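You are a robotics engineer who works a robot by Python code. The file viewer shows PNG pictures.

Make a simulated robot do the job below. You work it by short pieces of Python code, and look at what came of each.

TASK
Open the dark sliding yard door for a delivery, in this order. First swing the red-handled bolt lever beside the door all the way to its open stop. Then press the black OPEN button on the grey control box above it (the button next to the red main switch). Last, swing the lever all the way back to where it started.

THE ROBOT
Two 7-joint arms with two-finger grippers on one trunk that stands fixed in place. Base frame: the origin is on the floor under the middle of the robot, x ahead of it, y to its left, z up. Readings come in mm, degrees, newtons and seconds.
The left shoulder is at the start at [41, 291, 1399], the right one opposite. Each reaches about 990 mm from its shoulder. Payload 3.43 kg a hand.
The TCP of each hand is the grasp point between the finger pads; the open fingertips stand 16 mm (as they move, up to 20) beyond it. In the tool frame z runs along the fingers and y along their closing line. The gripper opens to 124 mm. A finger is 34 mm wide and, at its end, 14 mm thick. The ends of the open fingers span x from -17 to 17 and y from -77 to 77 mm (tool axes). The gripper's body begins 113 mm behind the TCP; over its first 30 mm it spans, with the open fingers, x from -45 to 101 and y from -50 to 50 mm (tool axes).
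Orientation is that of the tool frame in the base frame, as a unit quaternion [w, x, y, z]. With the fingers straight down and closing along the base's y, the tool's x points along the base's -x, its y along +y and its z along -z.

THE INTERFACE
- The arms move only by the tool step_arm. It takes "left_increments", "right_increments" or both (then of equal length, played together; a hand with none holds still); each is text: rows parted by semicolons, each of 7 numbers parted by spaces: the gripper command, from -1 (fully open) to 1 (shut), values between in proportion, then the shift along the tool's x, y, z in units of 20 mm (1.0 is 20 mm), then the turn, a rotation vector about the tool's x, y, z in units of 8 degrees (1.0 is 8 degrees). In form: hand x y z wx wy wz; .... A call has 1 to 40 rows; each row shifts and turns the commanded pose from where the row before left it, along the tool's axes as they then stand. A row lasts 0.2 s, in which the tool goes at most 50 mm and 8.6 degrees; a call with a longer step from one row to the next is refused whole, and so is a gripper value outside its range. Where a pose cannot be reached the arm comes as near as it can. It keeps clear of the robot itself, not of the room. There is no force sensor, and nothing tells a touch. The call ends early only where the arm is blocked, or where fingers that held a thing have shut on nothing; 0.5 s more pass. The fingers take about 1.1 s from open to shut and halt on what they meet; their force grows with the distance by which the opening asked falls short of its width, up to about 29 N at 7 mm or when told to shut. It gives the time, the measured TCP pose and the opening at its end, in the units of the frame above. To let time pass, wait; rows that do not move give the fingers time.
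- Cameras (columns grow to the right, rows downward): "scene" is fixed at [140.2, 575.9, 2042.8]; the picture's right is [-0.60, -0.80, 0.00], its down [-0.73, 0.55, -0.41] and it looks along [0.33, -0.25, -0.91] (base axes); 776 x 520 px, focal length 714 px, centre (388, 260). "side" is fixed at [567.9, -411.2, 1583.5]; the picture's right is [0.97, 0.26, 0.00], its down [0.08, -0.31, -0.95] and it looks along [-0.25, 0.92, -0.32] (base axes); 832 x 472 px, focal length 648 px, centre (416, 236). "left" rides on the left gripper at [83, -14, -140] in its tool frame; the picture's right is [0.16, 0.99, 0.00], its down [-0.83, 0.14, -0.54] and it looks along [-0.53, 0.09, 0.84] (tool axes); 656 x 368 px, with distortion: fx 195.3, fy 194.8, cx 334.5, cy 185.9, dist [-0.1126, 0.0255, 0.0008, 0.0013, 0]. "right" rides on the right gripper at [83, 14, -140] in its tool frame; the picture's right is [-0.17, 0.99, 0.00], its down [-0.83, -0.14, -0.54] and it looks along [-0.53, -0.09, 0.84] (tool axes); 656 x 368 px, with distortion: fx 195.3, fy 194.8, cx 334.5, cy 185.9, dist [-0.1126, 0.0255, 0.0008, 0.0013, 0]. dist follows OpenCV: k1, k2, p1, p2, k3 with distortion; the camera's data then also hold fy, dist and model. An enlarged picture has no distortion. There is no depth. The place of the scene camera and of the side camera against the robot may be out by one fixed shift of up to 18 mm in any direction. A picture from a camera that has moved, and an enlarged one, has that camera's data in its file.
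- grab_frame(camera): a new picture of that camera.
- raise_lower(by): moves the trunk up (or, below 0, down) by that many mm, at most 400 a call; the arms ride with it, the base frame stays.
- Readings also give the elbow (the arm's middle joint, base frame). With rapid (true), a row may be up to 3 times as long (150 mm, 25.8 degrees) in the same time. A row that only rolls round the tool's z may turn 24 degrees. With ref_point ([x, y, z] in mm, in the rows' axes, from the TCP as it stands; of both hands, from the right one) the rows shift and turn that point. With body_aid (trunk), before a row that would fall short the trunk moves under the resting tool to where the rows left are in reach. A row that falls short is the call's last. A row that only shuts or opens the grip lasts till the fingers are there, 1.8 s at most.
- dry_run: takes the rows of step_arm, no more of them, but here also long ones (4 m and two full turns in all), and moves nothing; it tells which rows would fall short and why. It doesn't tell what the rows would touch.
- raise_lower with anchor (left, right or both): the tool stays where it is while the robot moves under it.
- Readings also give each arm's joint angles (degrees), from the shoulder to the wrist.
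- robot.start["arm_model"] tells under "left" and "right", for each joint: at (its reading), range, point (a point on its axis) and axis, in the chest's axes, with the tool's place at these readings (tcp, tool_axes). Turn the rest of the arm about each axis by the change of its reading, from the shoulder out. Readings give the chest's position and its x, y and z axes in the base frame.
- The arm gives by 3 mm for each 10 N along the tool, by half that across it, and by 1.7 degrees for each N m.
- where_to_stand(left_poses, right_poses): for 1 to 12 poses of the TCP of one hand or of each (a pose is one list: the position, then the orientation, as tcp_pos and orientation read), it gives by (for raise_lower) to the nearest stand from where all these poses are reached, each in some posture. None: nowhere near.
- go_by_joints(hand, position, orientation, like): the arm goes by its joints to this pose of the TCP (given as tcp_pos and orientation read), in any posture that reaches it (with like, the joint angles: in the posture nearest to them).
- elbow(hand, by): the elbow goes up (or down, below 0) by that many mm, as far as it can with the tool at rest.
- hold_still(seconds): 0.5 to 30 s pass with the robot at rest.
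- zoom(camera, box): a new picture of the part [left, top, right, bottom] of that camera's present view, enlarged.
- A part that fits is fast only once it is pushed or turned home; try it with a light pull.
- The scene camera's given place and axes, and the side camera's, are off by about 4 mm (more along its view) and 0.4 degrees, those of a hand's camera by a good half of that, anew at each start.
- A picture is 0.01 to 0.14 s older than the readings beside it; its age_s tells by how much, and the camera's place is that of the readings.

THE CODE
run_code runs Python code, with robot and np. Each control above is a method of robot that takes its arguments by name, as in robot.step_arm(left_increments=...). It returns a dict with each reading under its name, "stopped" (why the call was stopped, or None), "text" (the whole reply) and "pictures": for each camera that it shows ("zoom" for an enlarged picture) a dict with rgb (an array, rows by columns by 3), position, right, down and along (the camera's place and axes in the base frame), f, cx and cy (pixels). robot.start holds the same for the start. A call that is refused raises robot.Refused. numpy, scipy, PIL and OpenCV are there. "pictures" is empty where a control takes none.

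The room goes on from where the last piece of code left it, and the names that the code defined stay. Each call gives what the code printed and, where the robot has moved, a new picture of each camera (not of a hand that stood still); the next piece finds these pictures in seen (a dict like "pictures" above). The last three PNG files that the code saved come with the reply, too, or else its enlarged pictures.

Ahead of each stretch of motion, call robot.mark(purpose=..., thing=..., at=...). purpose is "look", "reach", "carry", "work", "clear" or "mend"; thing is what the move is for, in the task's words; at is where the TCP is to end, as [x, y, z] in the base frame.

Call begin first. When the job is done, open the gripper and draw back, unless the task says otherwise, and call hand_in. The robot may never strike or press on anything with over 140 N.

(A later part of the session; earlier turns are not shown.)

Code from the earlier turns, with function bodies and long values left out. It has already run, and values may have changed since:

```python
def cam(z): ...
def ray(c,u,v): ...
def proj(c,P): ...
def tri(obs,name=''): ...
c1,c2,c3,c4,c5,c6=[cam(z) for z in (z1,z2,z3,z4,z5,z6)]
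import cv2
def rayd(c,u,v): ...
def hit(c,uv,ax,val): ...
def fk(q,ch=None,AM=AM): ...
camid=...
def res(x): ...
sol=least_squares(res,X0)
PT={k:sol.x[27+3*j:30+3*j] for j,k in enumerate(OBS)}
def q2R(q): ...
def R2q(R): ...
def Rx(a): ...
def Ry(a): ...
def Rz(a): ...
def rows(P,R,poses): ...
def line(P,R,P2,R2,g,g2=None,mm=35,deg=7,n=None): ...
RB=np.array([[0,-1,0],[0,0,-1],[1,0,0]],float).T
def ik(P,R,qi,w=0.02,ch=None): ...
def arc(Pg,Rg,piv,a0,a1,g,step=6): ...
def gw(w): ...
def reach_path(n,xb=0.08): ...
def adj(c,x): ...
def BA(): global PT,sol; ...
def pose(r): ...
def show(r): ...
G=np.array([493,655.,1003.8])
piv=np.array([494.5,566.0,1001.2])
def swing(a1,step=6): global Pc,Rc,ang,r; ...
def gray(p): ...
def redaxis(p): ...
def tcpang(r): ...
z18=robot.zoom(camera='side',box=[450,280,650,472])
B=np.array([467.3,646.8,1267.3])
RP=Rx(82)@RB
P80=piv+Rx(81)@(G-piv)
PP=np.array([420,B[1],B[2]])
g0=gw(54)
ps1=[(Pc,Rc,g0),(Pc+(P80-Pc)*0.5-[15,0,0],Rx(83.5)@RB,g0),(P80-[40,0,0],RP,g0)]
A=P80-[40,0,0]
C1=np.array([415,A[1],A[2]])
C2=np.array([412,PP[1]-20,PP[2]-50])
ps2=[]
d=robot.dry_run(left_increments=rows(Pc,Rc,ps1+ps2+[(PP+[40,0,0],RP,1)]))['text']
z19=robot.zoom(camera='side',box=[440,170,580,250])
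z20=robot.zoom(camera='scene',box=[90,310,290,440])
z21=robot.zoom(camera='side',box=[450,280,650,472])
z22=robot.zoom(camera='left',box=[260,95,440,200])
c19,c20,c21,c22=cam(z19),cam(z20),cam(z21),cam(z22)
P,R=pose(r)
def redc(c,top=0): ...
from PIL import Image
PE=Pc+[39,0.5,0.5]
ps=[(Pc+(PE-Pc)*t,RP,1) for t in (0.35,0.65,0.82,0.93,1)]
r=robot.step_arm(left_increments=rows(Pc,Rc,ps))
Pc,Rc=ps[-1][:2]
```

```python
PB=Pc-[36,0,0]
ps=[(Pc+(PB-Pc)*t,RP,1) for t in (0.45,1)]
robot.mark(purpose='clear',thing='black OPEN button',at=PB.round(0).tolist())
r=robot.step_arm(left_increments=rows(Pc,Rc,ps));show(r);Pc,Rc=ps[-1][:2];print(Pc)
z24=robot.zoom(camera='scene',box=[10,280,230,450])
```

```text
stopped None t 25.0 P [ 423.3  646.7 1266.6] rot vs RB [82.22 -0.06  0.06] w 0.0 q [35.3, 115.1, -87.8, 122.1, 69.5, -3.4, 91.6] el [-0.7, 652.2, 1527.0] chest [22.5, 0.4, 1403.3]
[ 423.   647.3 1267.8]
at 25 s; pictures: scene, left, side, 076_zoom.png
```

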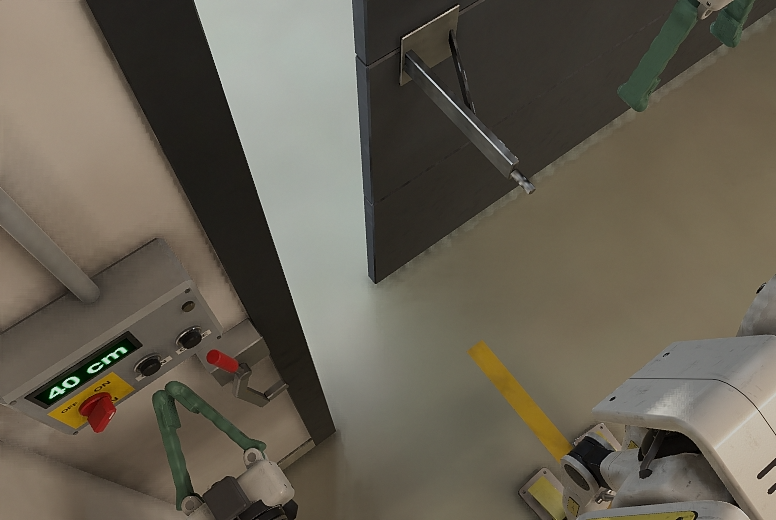

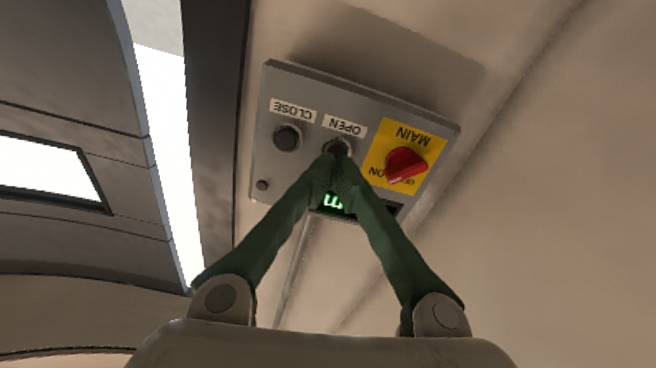

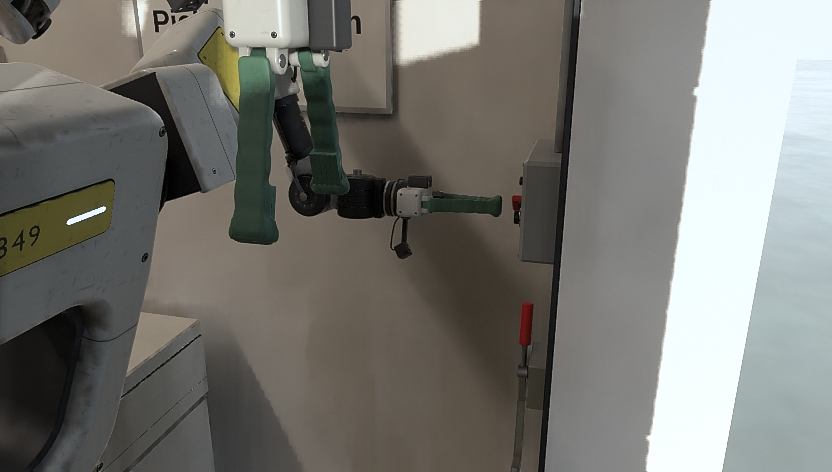

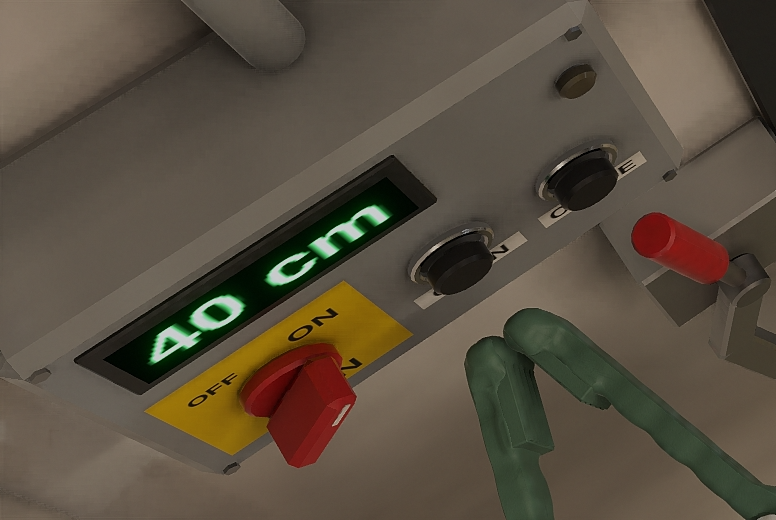

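```python
r=robot.hold_still(seconds=1.0);show(r)
z24=robot.zoom(camera='scene',box=[10,280,230,450])
f=robot.grab_frame(camera='right')
Image.fromarray(f['pictures']['right']['rgb'].astype(np.uint8)).resize((1312,736),Image.LANCZOS).save('a.png')
Image.fromarray(cam(z24)['rgb'].astype(np.uint8)).save('b.png')
```

```text
stopped None t 26.0 P [ 422.8  646.5 1267.1] rot vs RB [82.13 -0.13  0.  ] w 0.0 q [35.3, 115.0, -87.8, 122.1, 69.5, -3.4, 91.7] el [-0.7, 652.2, 1527.0] chest [21.7, 0.1, 1402.9]
at 26 s; pictures: scene, side, a.png, b.png
```

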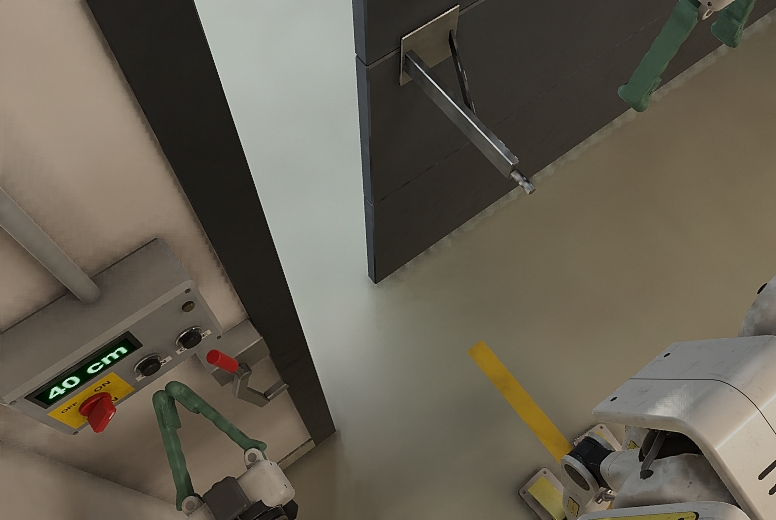

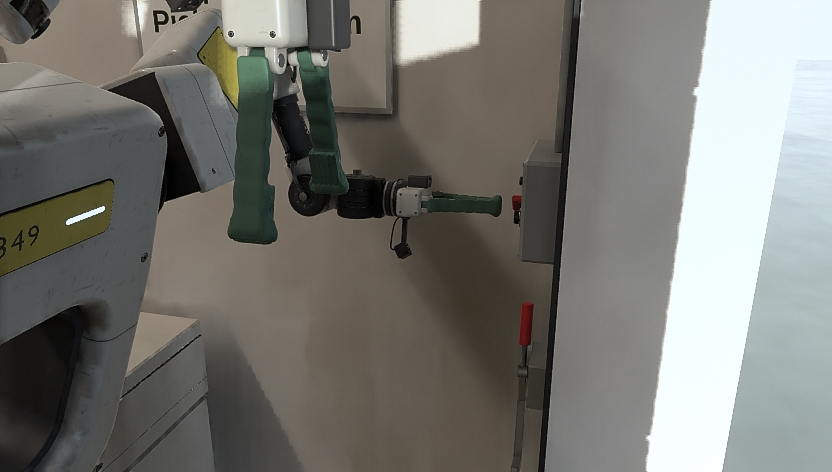

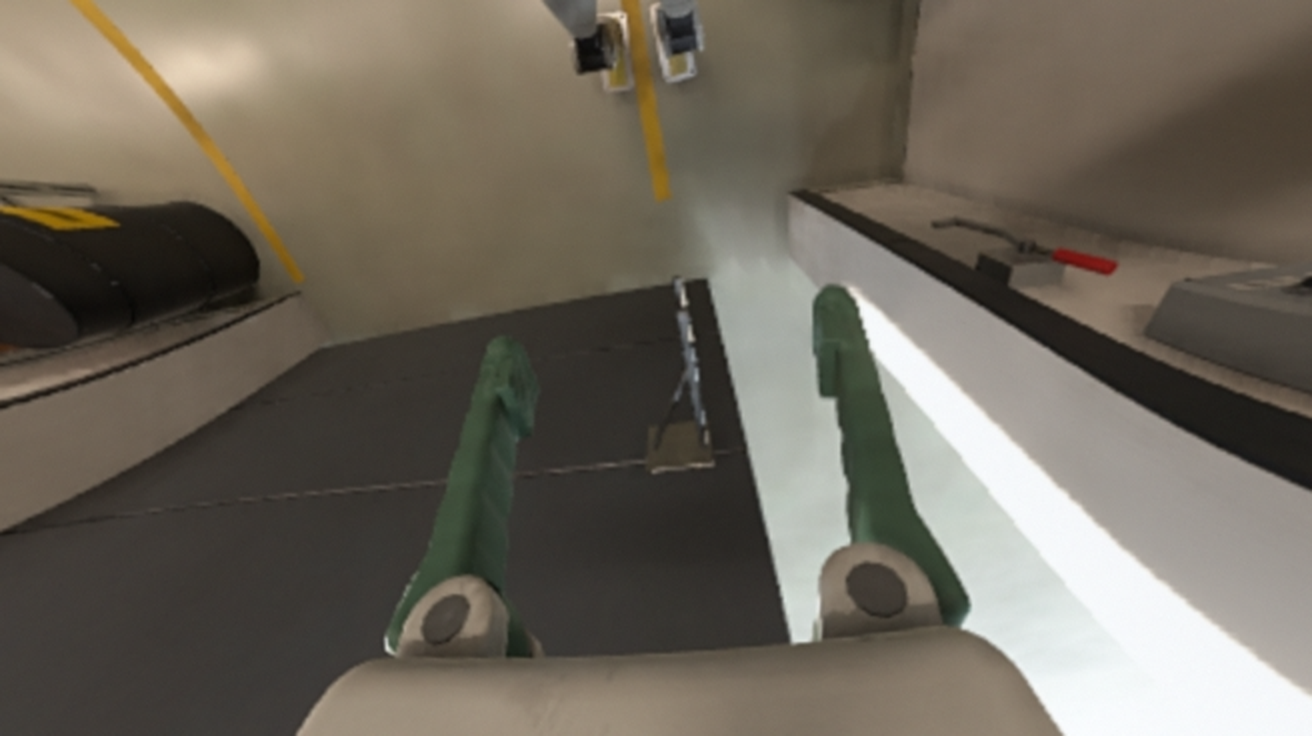

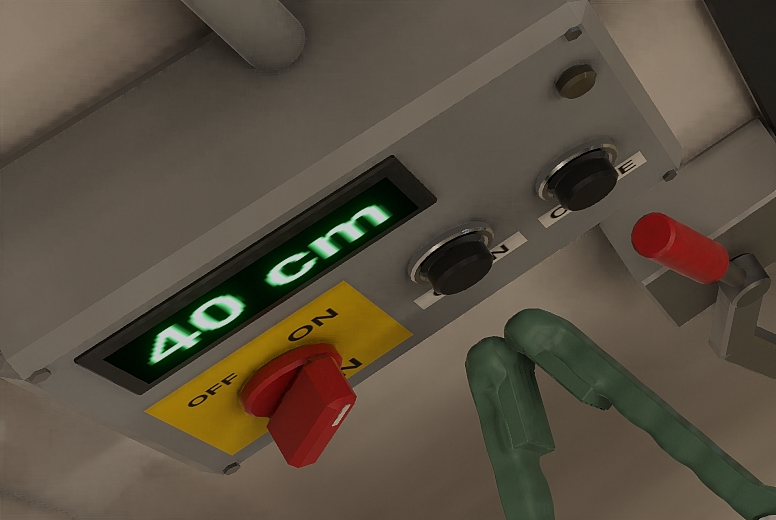

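```python
robot.zoom(camera='side',box=[120,0,420,130])
robot.zoom(camera='right',box=[0,60,200,280])
pr=f['pictures']['right']
print(hit(pr,(151,146),2,0),hit(pr,(163,173),2,0),hit(pr,(353,140),2,0),hit(pr,(129,135),2,0))
```

```text
[  549.05714185 -1735.42847468     0.        ] [  830.4266918  -1796.78122577     0.        ] [838.3644175  104.22267174   0.        ] [  410.77489535 -1885.14922845     0.        ]
at 26 s; pictures: 082_zoom.png, 083_zoom.png
```

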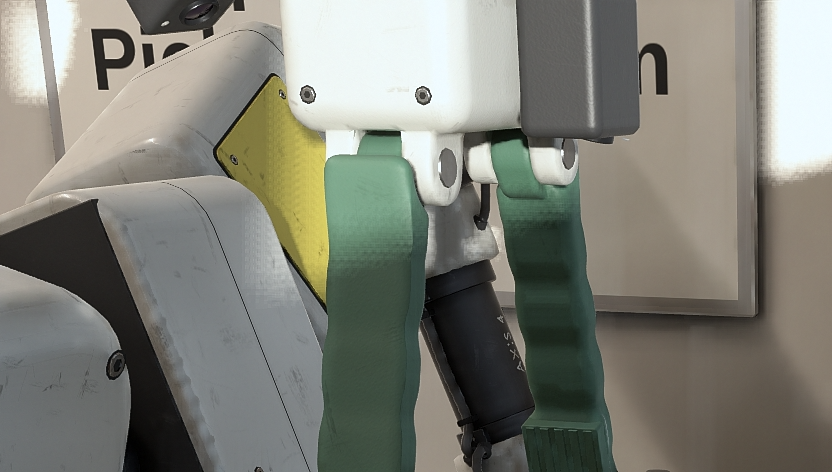

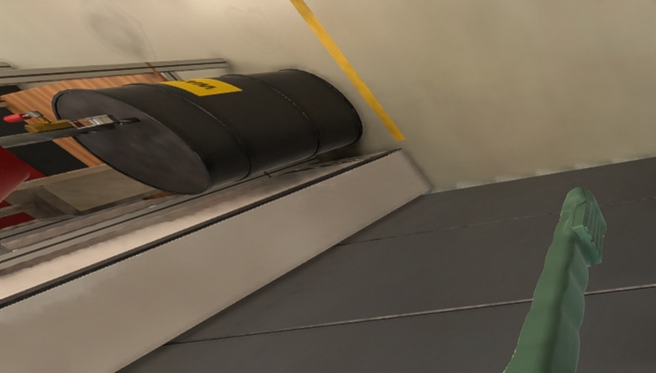

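```python
ps=[(Pc+(PE-Pc)*t,RP,1) for t in (0.4,0.72,0.9,1)]
robot.mark(purpose='work',thing='black OPEN button',at=PE.round(0).tolist())
r=robot.step_arm(left_increments=rows(Pc,Rc,ps));show(r);Pc,Rc=ps[-1][:2]
def disp():
    im=cam(robot.zoom(camera='scene',box=[10,280,230,450]))['rgb'].astype(np.uint8)
    m=np.zeros(im.shape[:2],np.uint8);cv2.fillPoly(m,[np.array([(103,360),(385,177),(419,209),(150,384)])],1)
    return im,(im[...,1]>170)&(m>0),im[75:90,568:586].mean()
ims=[];im,m0,l=disp();ims.append(im)
for k in range(14):
    r=robot.hold_still(seconds=1.5)
    im,m1,l=disp();ims.append(im);df=int((m0^m1).sum());print(r['clock'],df,round(l),r['left_tcp_pos']);m0=m1
    if df<250: break
W=4;H=(len(ims)+3)//4
sheet=Image.new('RGB',(W*310,H*208))
for i,im in enumerate(ims): sheet.paste(Image.fromarray(im).resize((310,208)),((i%W)*310,(i//W)*208))
sheet.save('a.png')
f=robot.grab_frame(camera='right');Image.fromarray(f['pictures']['right']['rgb'].astype(np.uint8)).save('b.png')
```

```text
stopped None t 27.3 P [ 456.   647.1 1267.4] rot vs RB [81.97  0.    0.12] w 0.0 q [35.9, 112.8, -81.6, 119.8, 63.4, -6.2, 92.9] el [6.9, 660.7, 1513.3] chest [20.4, 0.6, 1403.5]
29.3 836 202 [456.0, 647.1, 1267.4]
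31.4 3689 202 [456.0, 647.1, 1267.4]
33.4 625 202 [456.0, 647.1, 1267.4]
35.6 831 48 [456.0, 647.1, 1267.4]
37.3 11 48 [456.0, 647.1, 1267.4]
at 37 s; pictures: scene, left, side, a.png, b.png
```

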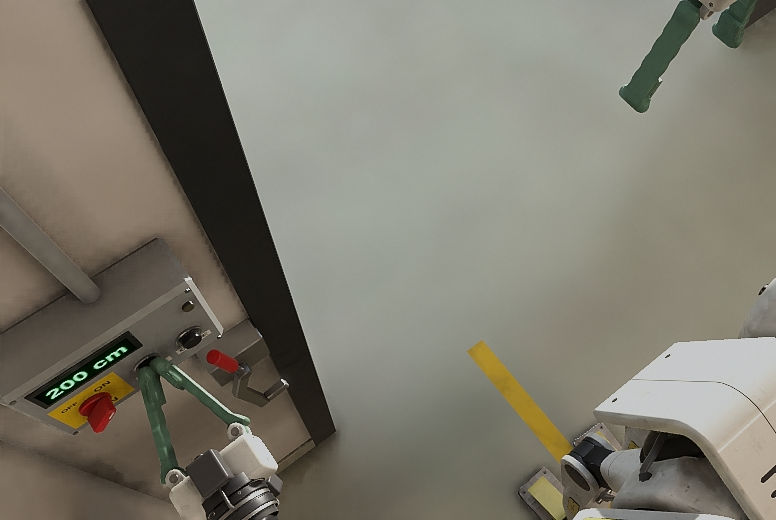

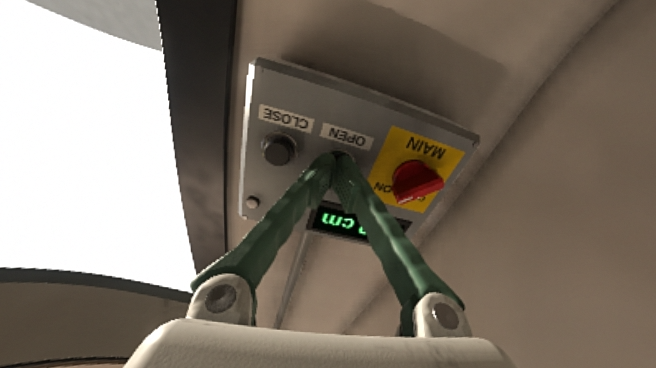

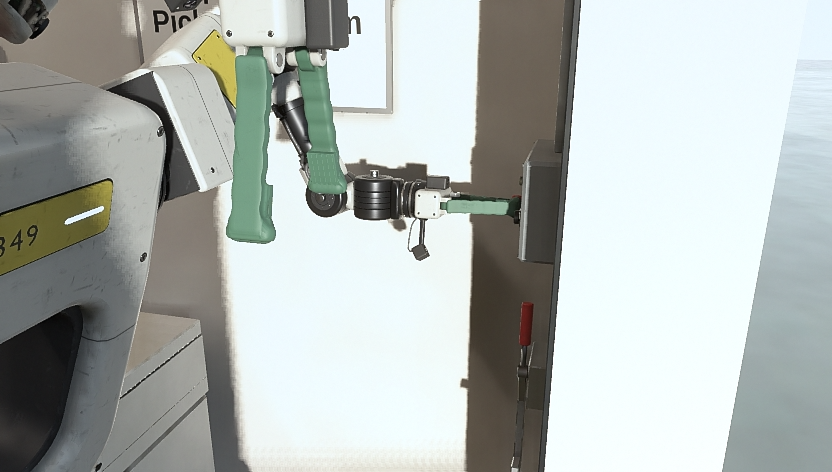

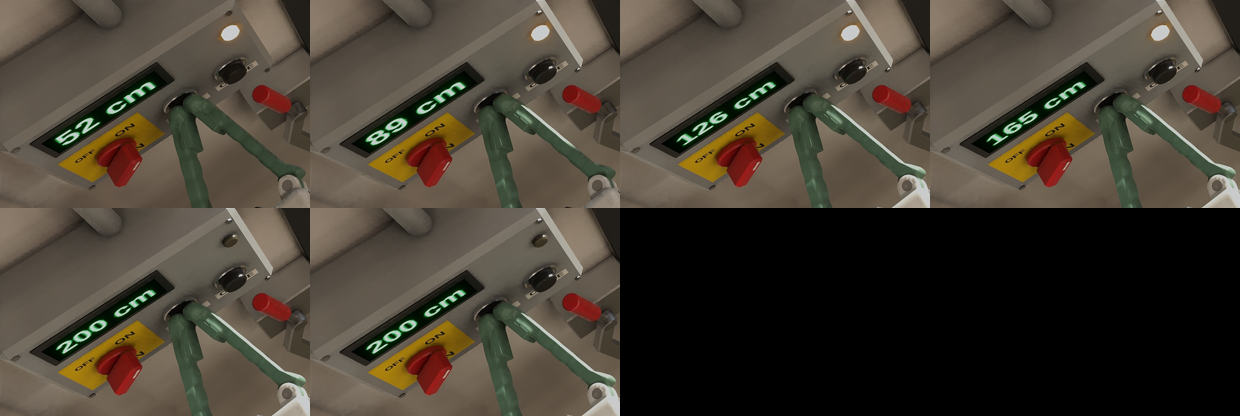

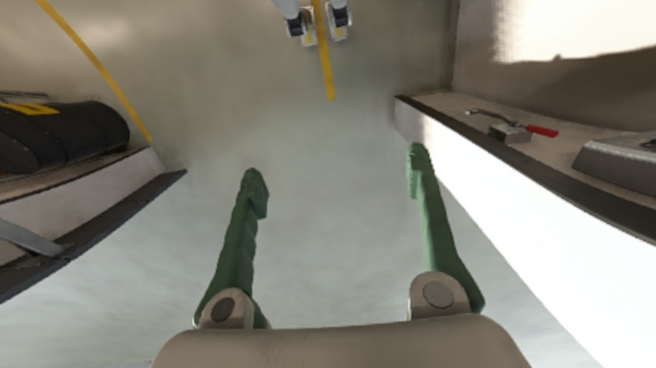

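```python
D=[(0,[2.6,0.3,-0.6],0.8),(25,[3.9,-0.2,-3.5],.72),(31,[3.5,-.3,-3.2],.98),(37,[3.7,0,-4],.74),(43,[3.5,-1.7,-4],.87),(49,[3.6,-1.5,-3.9],.83),(55,[4.5,-2,-4.2],.87),(61,[3.9,-3.2,-4],.83),(67,[3.7,-2.9,-5.4],.67),(73,[4.7,-4.2,-4.1],.9),(79,[3.9,-5,-4.6],.61)]
A_=[];b_=[]
for a,e,dr in D:
    Pm=piv+Rx(a)@(G-piv+np.array(e));Rm=Rx(a+dr)[1:,1:]
    A_.append(np.c_[np.eye(2),Rm]);b_.append(Pm[1:])
A_=np.vstack(A_);b_=np.concatenate(b_);x=np.linalg.lstsq(A_,b_,rcond=None)[0];print(x.round(1),(A_@x-b_).round(1),b_[-2:])
piv2=np.array([496,x[0],x[1]])
G2=piv2+np.array([0,x[2],x[3]]);G2[0]=495
print(G2,piv2+Rx(79.5)@(G2-piv2))
a21=adj(c21,sol.x);a20=adj(c20,sol.x)
print(tri([(a20,(479,190)),(a21,(362,59))],'handle top'),PT['hub'],PT['h1'])
```

```text
[571.  999.7  85.1   2. ] [ 0.7 -0.3 -0.1  0.5 -0.3  0.1 -0.9 -0.3  0.1  0.4 -0.1 -0.4 -0.1 -0.3  0.6  0.1 -0.8 -0.2  0.4  0.1  0.4  0.5] [ 583.99120998 1083.27506542]
[ 495.          656.0309718  1001.67625224] [ 495.          584.53332994 1083.71331801]
handle top [ 497.9  589.2 1118. ] [0.2, 0.2]
[ 497.85710714  589.23573099 1117.99173393] [ 489.88150676  568.41597367 1001.68952842] [ 496.7542604   688.61732552 1002.87166223]
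at 37 s; pictures: none, as the robot has not moved
```

```python
piv2=np.array([496,570.3,1000.2]);G2=np.array([494,655.8,1001.8])
GO=piv2+Rx(79.5)@(G2-piv2);RO=Rx(79.5)@RB;print(GO)
ps1=[(Pc-[14,0,0],RP,1),(Pc-[32,0,2],RP,1)]
A=ps1[-1][0];E=GO-[45,0,0];C1=A+[-22,-6,-20];C2=np.array([400,E[1],E[2]])
ps2=[]
for i,t in enumerate(np.linspace(0,1,10)[1:]):
    p=(1-t)**3*A+3*(1-t)**2*t*C1+3*(1-t)*t*t*C2+t**3*E
    ps2.append((p,Rx(82-2.5*t)@RB,1 if i<1 else gw(52)));print(p.round(0))
ps2+=[(GO-[d,0,0],RO,gw(52)) for d in (25,9,0)]+[(GO,RO,1)]
back=arc(G2,RB,piv2,79.5,-4,1,6)
d=robot.dry_run(left_increments=rows(Pc,Rc,ps1+ps2+back))['text'];print(d)
if d.startswith('every'):
    robot.mark(purpose='reach',thing='red-handled bolt lever',at=GO.round(0).tolist())
    r=robot.step_arm(left_increments=rows(Pc,Rc,ps1+ps2));show(r);Pc,Rc=ps2[-1][:2];print(Pc)
```

```text
[ 494.          584.30792958 1084.55987144]
[ 420.  644. 1254.]
[ 415.  637. 1235.]
[ 412.  628. 1210.]
[ 411.  619. 1182.]
[ 412.  609. 1154.]
[ 417.  599. 1127.]
[ 424.  592. 1105.]
[ 435.  586. 1090.]
[ 449.  584. 1085.]
every row is in reach
stopped None t 41.5 P [ 495.6  585.1 1084.6] rot vs RB [79.77 -0.25 -0.  ] w 14.3 q [37.9, 83.2, -89.1, 105.3, 69.3, -7.9, 79.6] el [73.2, 669.8, 1324.3] chest [23.4, 0.9, 1403.3]
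[ 494.          584.30792958 1084.55987144]
at 41 s; pictures: scene, left, side
```

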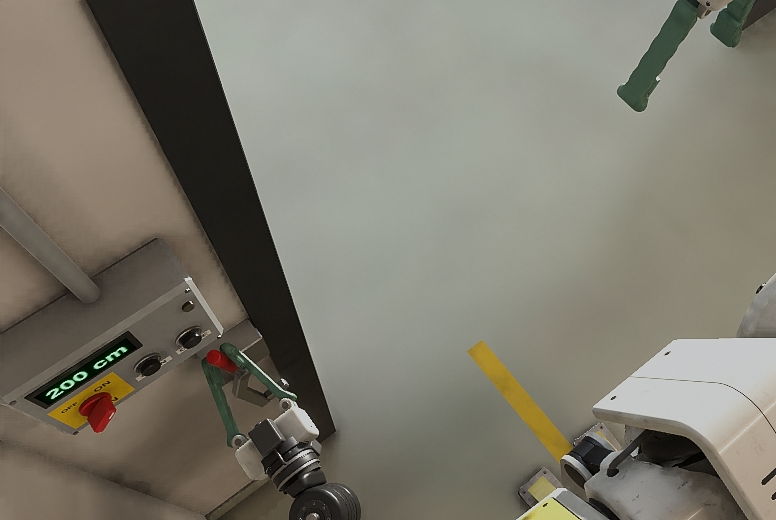

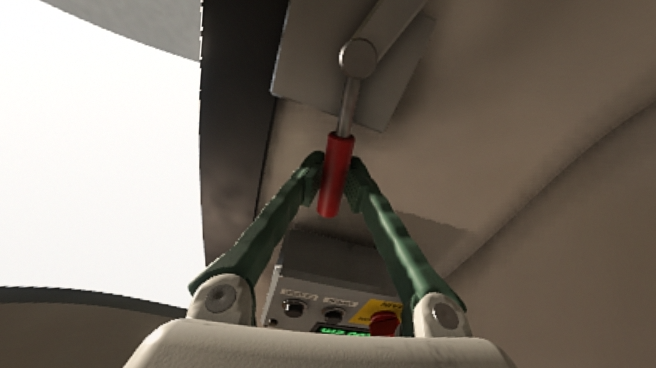

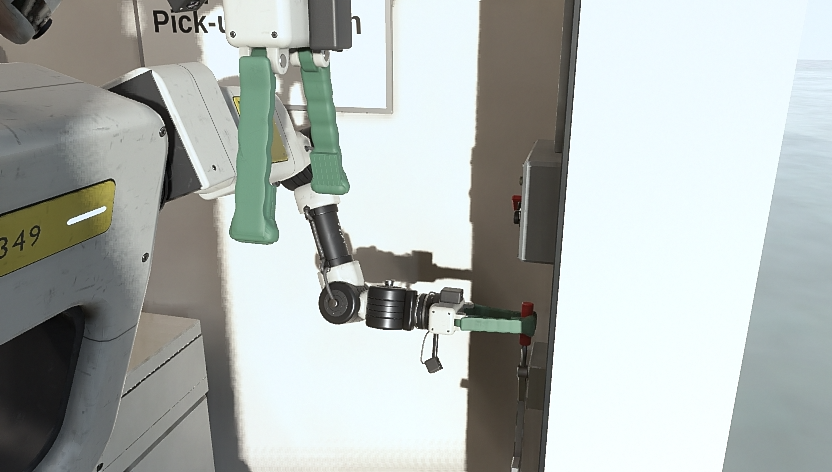

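```python
angs=[76,71]+list(np.linspace(65,11,10))+[6,2,-1,-3]
ps=[(piv2+Rx(a)@(G2-piv2),Rx(a)@RB,1) for a in angs]
d=robot.dry_run(left_increments=rows(Pc,Rc,ps))['text'];print(d)
if d.startswith('every'):
    robot.mark(purpose='work',thing='red-handled bolt lever',at=ps[-1][0].round(0).tolist())
    r=robot.step_arm(left_increments=rows(Pc,Rc,ps));show(r);print(r['text']);Pc,Rc=ps[-1][:2];print(Pc)
    z25=robot.zoom(camera='side',box=[450,320,650,472])
    z26=robot.zoom(camera='scene',box=[150,260,380,440])
```

```text
every row is in reach
stopped None t 45.2 P [497.4 654.1 999.5] rot vs RB [-1.43 -0.29 -0.17] w 14.3 q [11.0, 70.8, -55.6, 80.1, 61.6, 6.8, 170.8] el [46.2, 646.6, 1246.5] chest [21.5, -1.0, 1401.9]
clock: 45.2
left_tcp_pos: [497.4, 654.1, 999.5]
left_orientation: [-0.494, 0.504, -0.493, 0.508]
left_width: 14.3
left_joint angles: [11.0, 70.8, -55.6, 80.1, 61.6, 6.8, 170.8]
left_elbow: [46.2, 646.6, 1246.5]
right_tcp_pos: [354.8, 28.4, 1436.7]
right_orientation: [0.0, 0.0, 1.0, -0.001]
right_width: 123.8
right_joint angles: [168.6, -1.4, -102.1, 92.2, -71.2, 61.5, -172.5]
right_elbow: [226.7, -249.6, 1734.8]
left joints allow a turn about the tool's z of: [350.0, 0.0]
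trunk travel left (down, up): [-544.0, 47.0]
chest position: [21.5, -1.0, 1401.9]
chest axes: [[0.9593, 0.0001, -0.2824], [0.0, 1.0, 0.0002], [0.2824, -0.0002, 0.9593]]
[494.         655.76656275 997.323083  ]
at 45 s; pictures: scene, left, side, 103_zoom.png, 104_zoom.png
```

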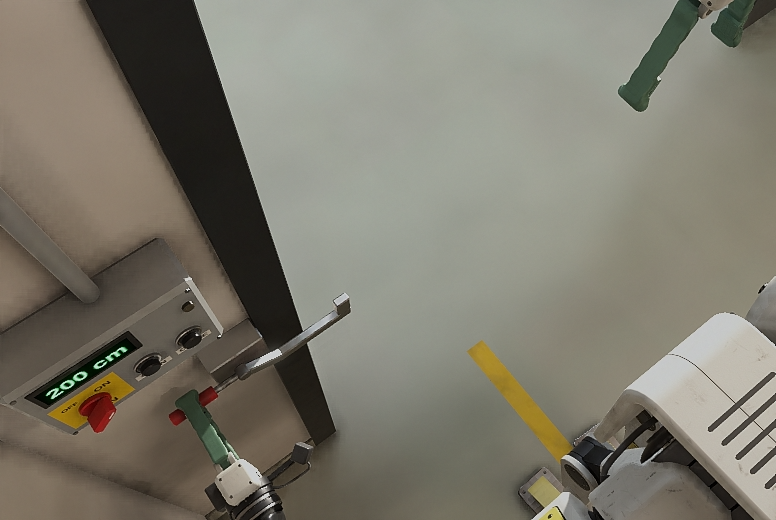

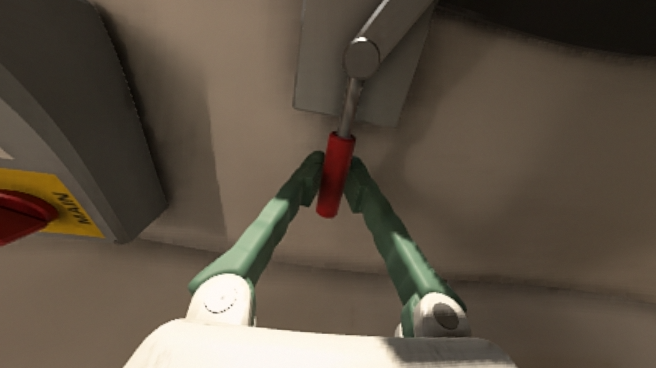

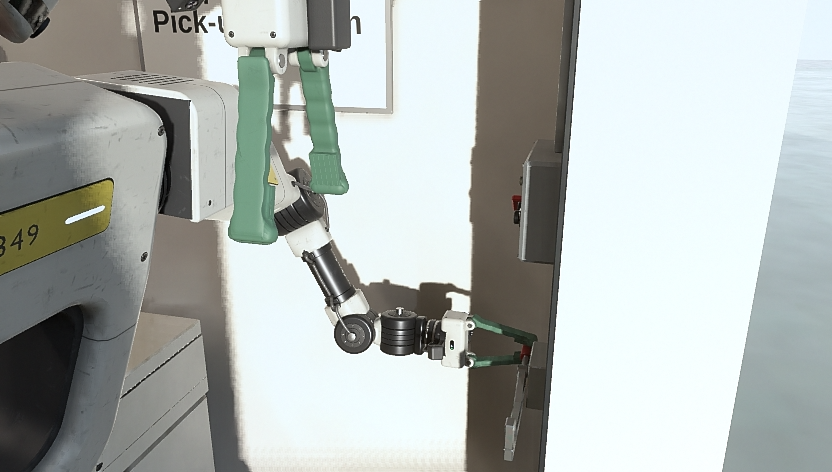

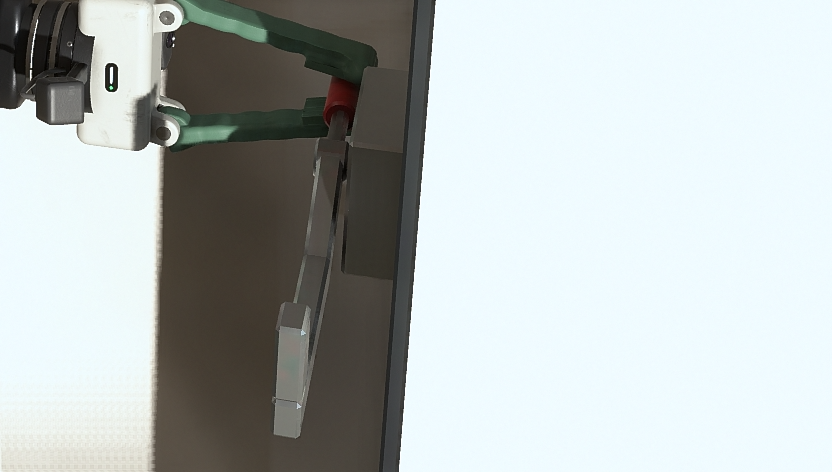

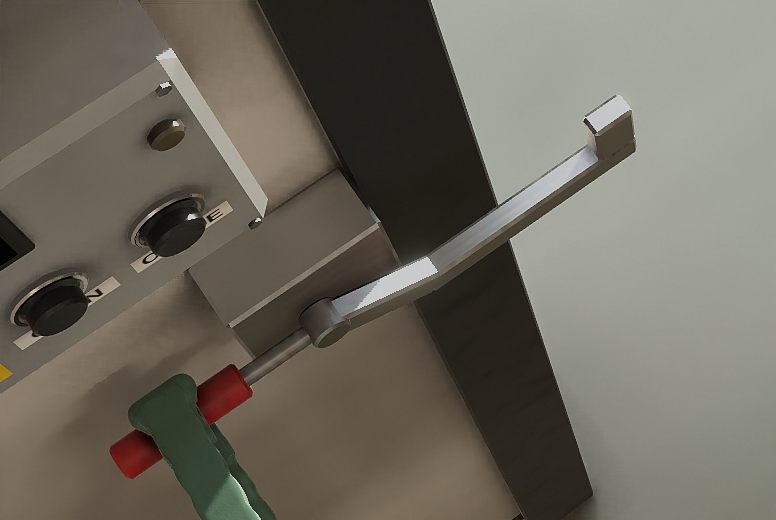

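```python
ps=[(Pc,Rc,gw(56))]
for t,w in ((0.12,62),(0.35,80),(0.62,100),(0.86,124),(1,124)):
    ps.append((Pc+np.array([-105,0,3])*t,Rx(-3+3*t)@RB,gw(w)))
d=robot.dry_run(left_increments=rows(Pc,Rc,ps))['text'];print(d)
if d.startswith('every'):
    robot.mark(purpose='clear',thing='red-handled bolt lever',at=ps[-1][0].round(0).tolist())
    r=robot.step_arm(left_increments=rows(Pc,Rc,ps));show(r);Pc,Rc=ps[-1][:2]
    z25=robot.zoom(camera='side',box=[450,320,650,472])
    z26=robot.zoom(camera='scene',box=[10,280,230,450])
    Image.fromarray(np.hstack([c3['rgb'][:,200:450],cam(z25)['rgb'][:,200:450]]).astype(np.uint8)).save('a.png')
    Image.fromarray(np.hstack([c2['rgb'],cam(z26)['rgb']]).astype(np.uint8)).save('b.png')
    Image.fromarray(robot.grab_frame(camera='right')['pictures']['right']['rgb'].astype(np.uint8)).save('c.png')
```

```text
every row is in reach
stopped None t 47.3 P [ 389.8  655.6 1000.3] rot vs RB [-0.29  0.06 -0.06] w 124.0 q [-13.9, 72.7, -43.4, 86.6, 73.2, 9.8, 168.6] el [-7.0, 648.9, 1268.0] chest [22.2, -1.1, 1403.8]
at 47 s; pictures: scene, left, side, a.png, b.png, c.png
```

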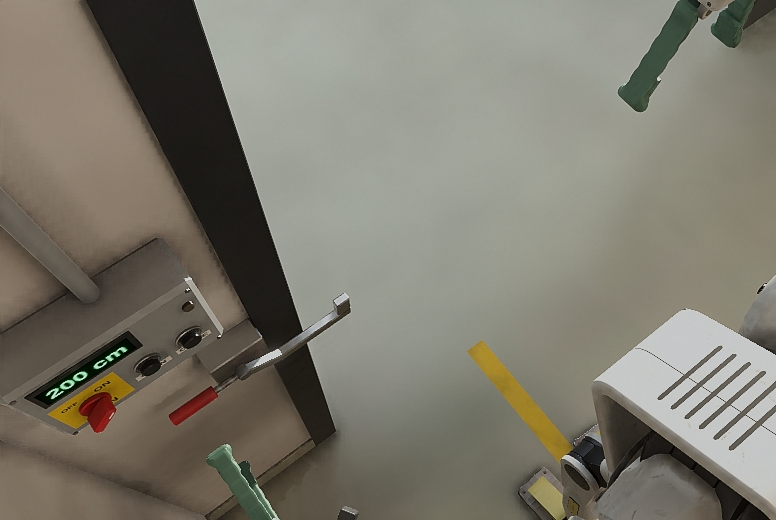

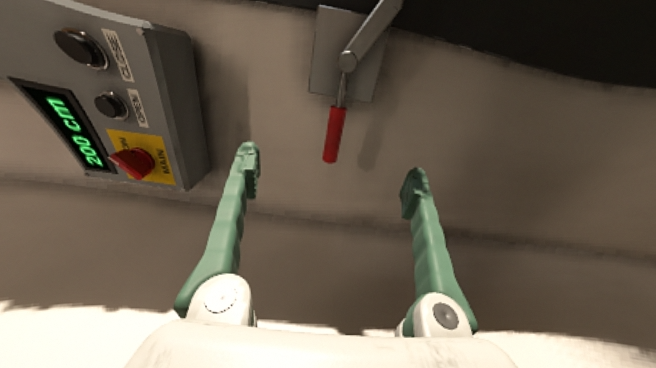

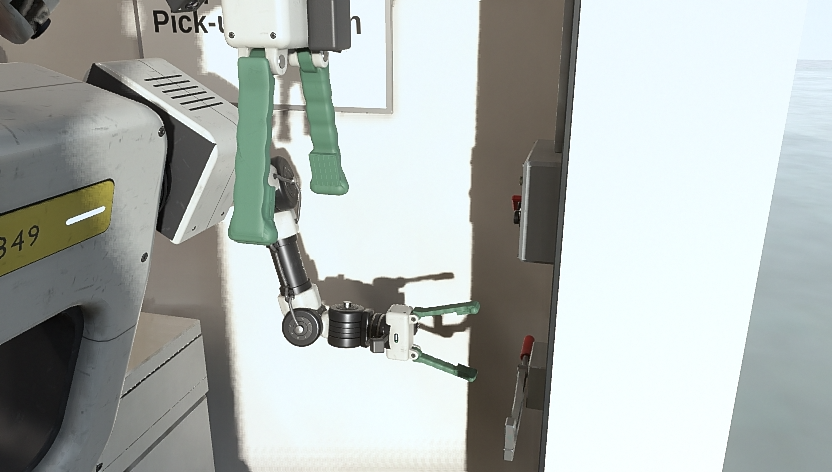

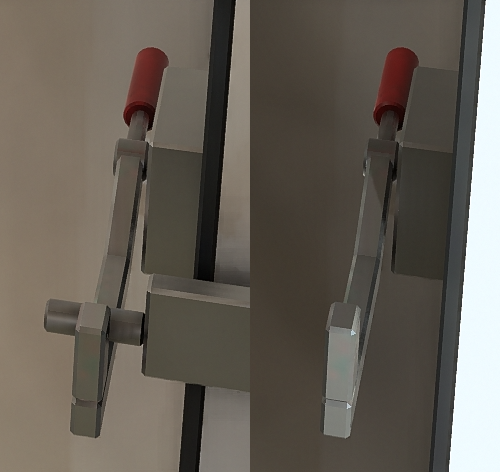

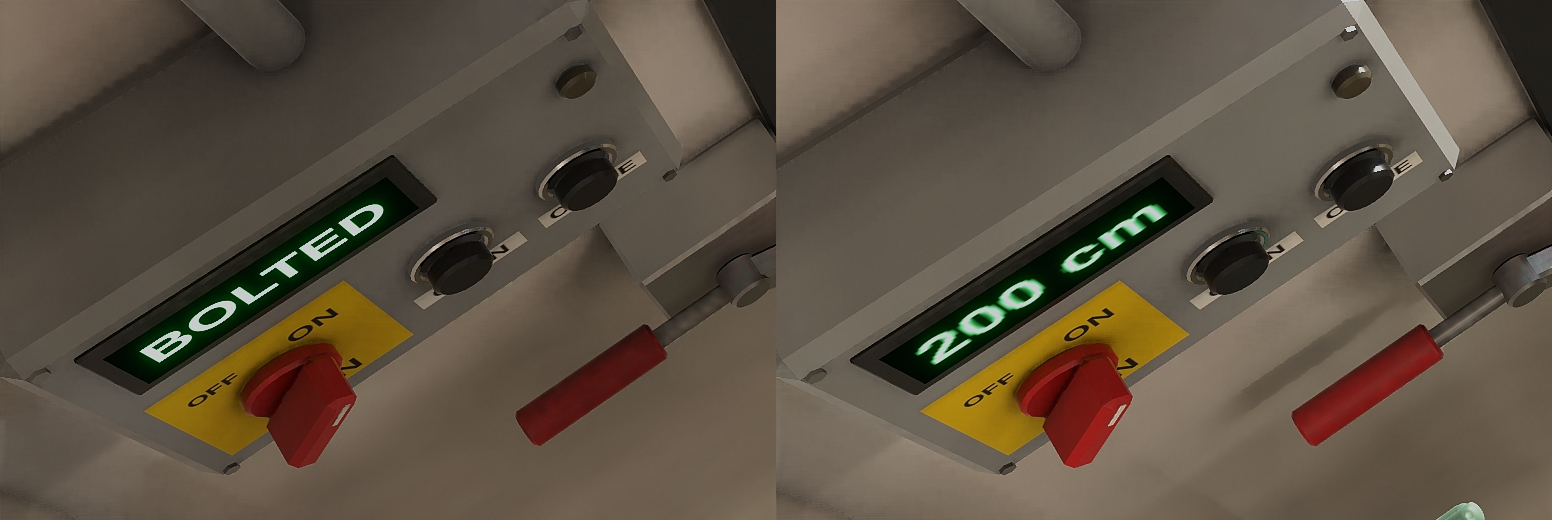

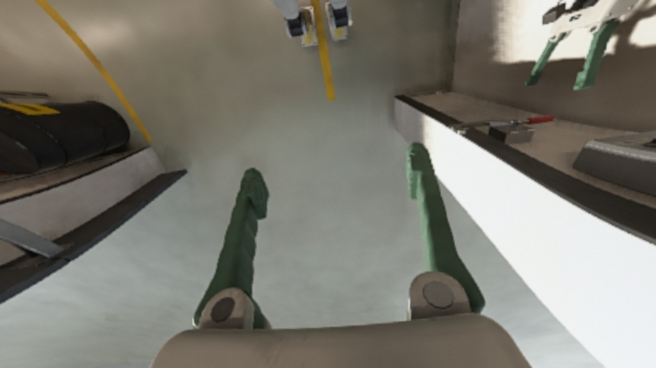

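Request:
hand_in()

```text
Handed in.
```

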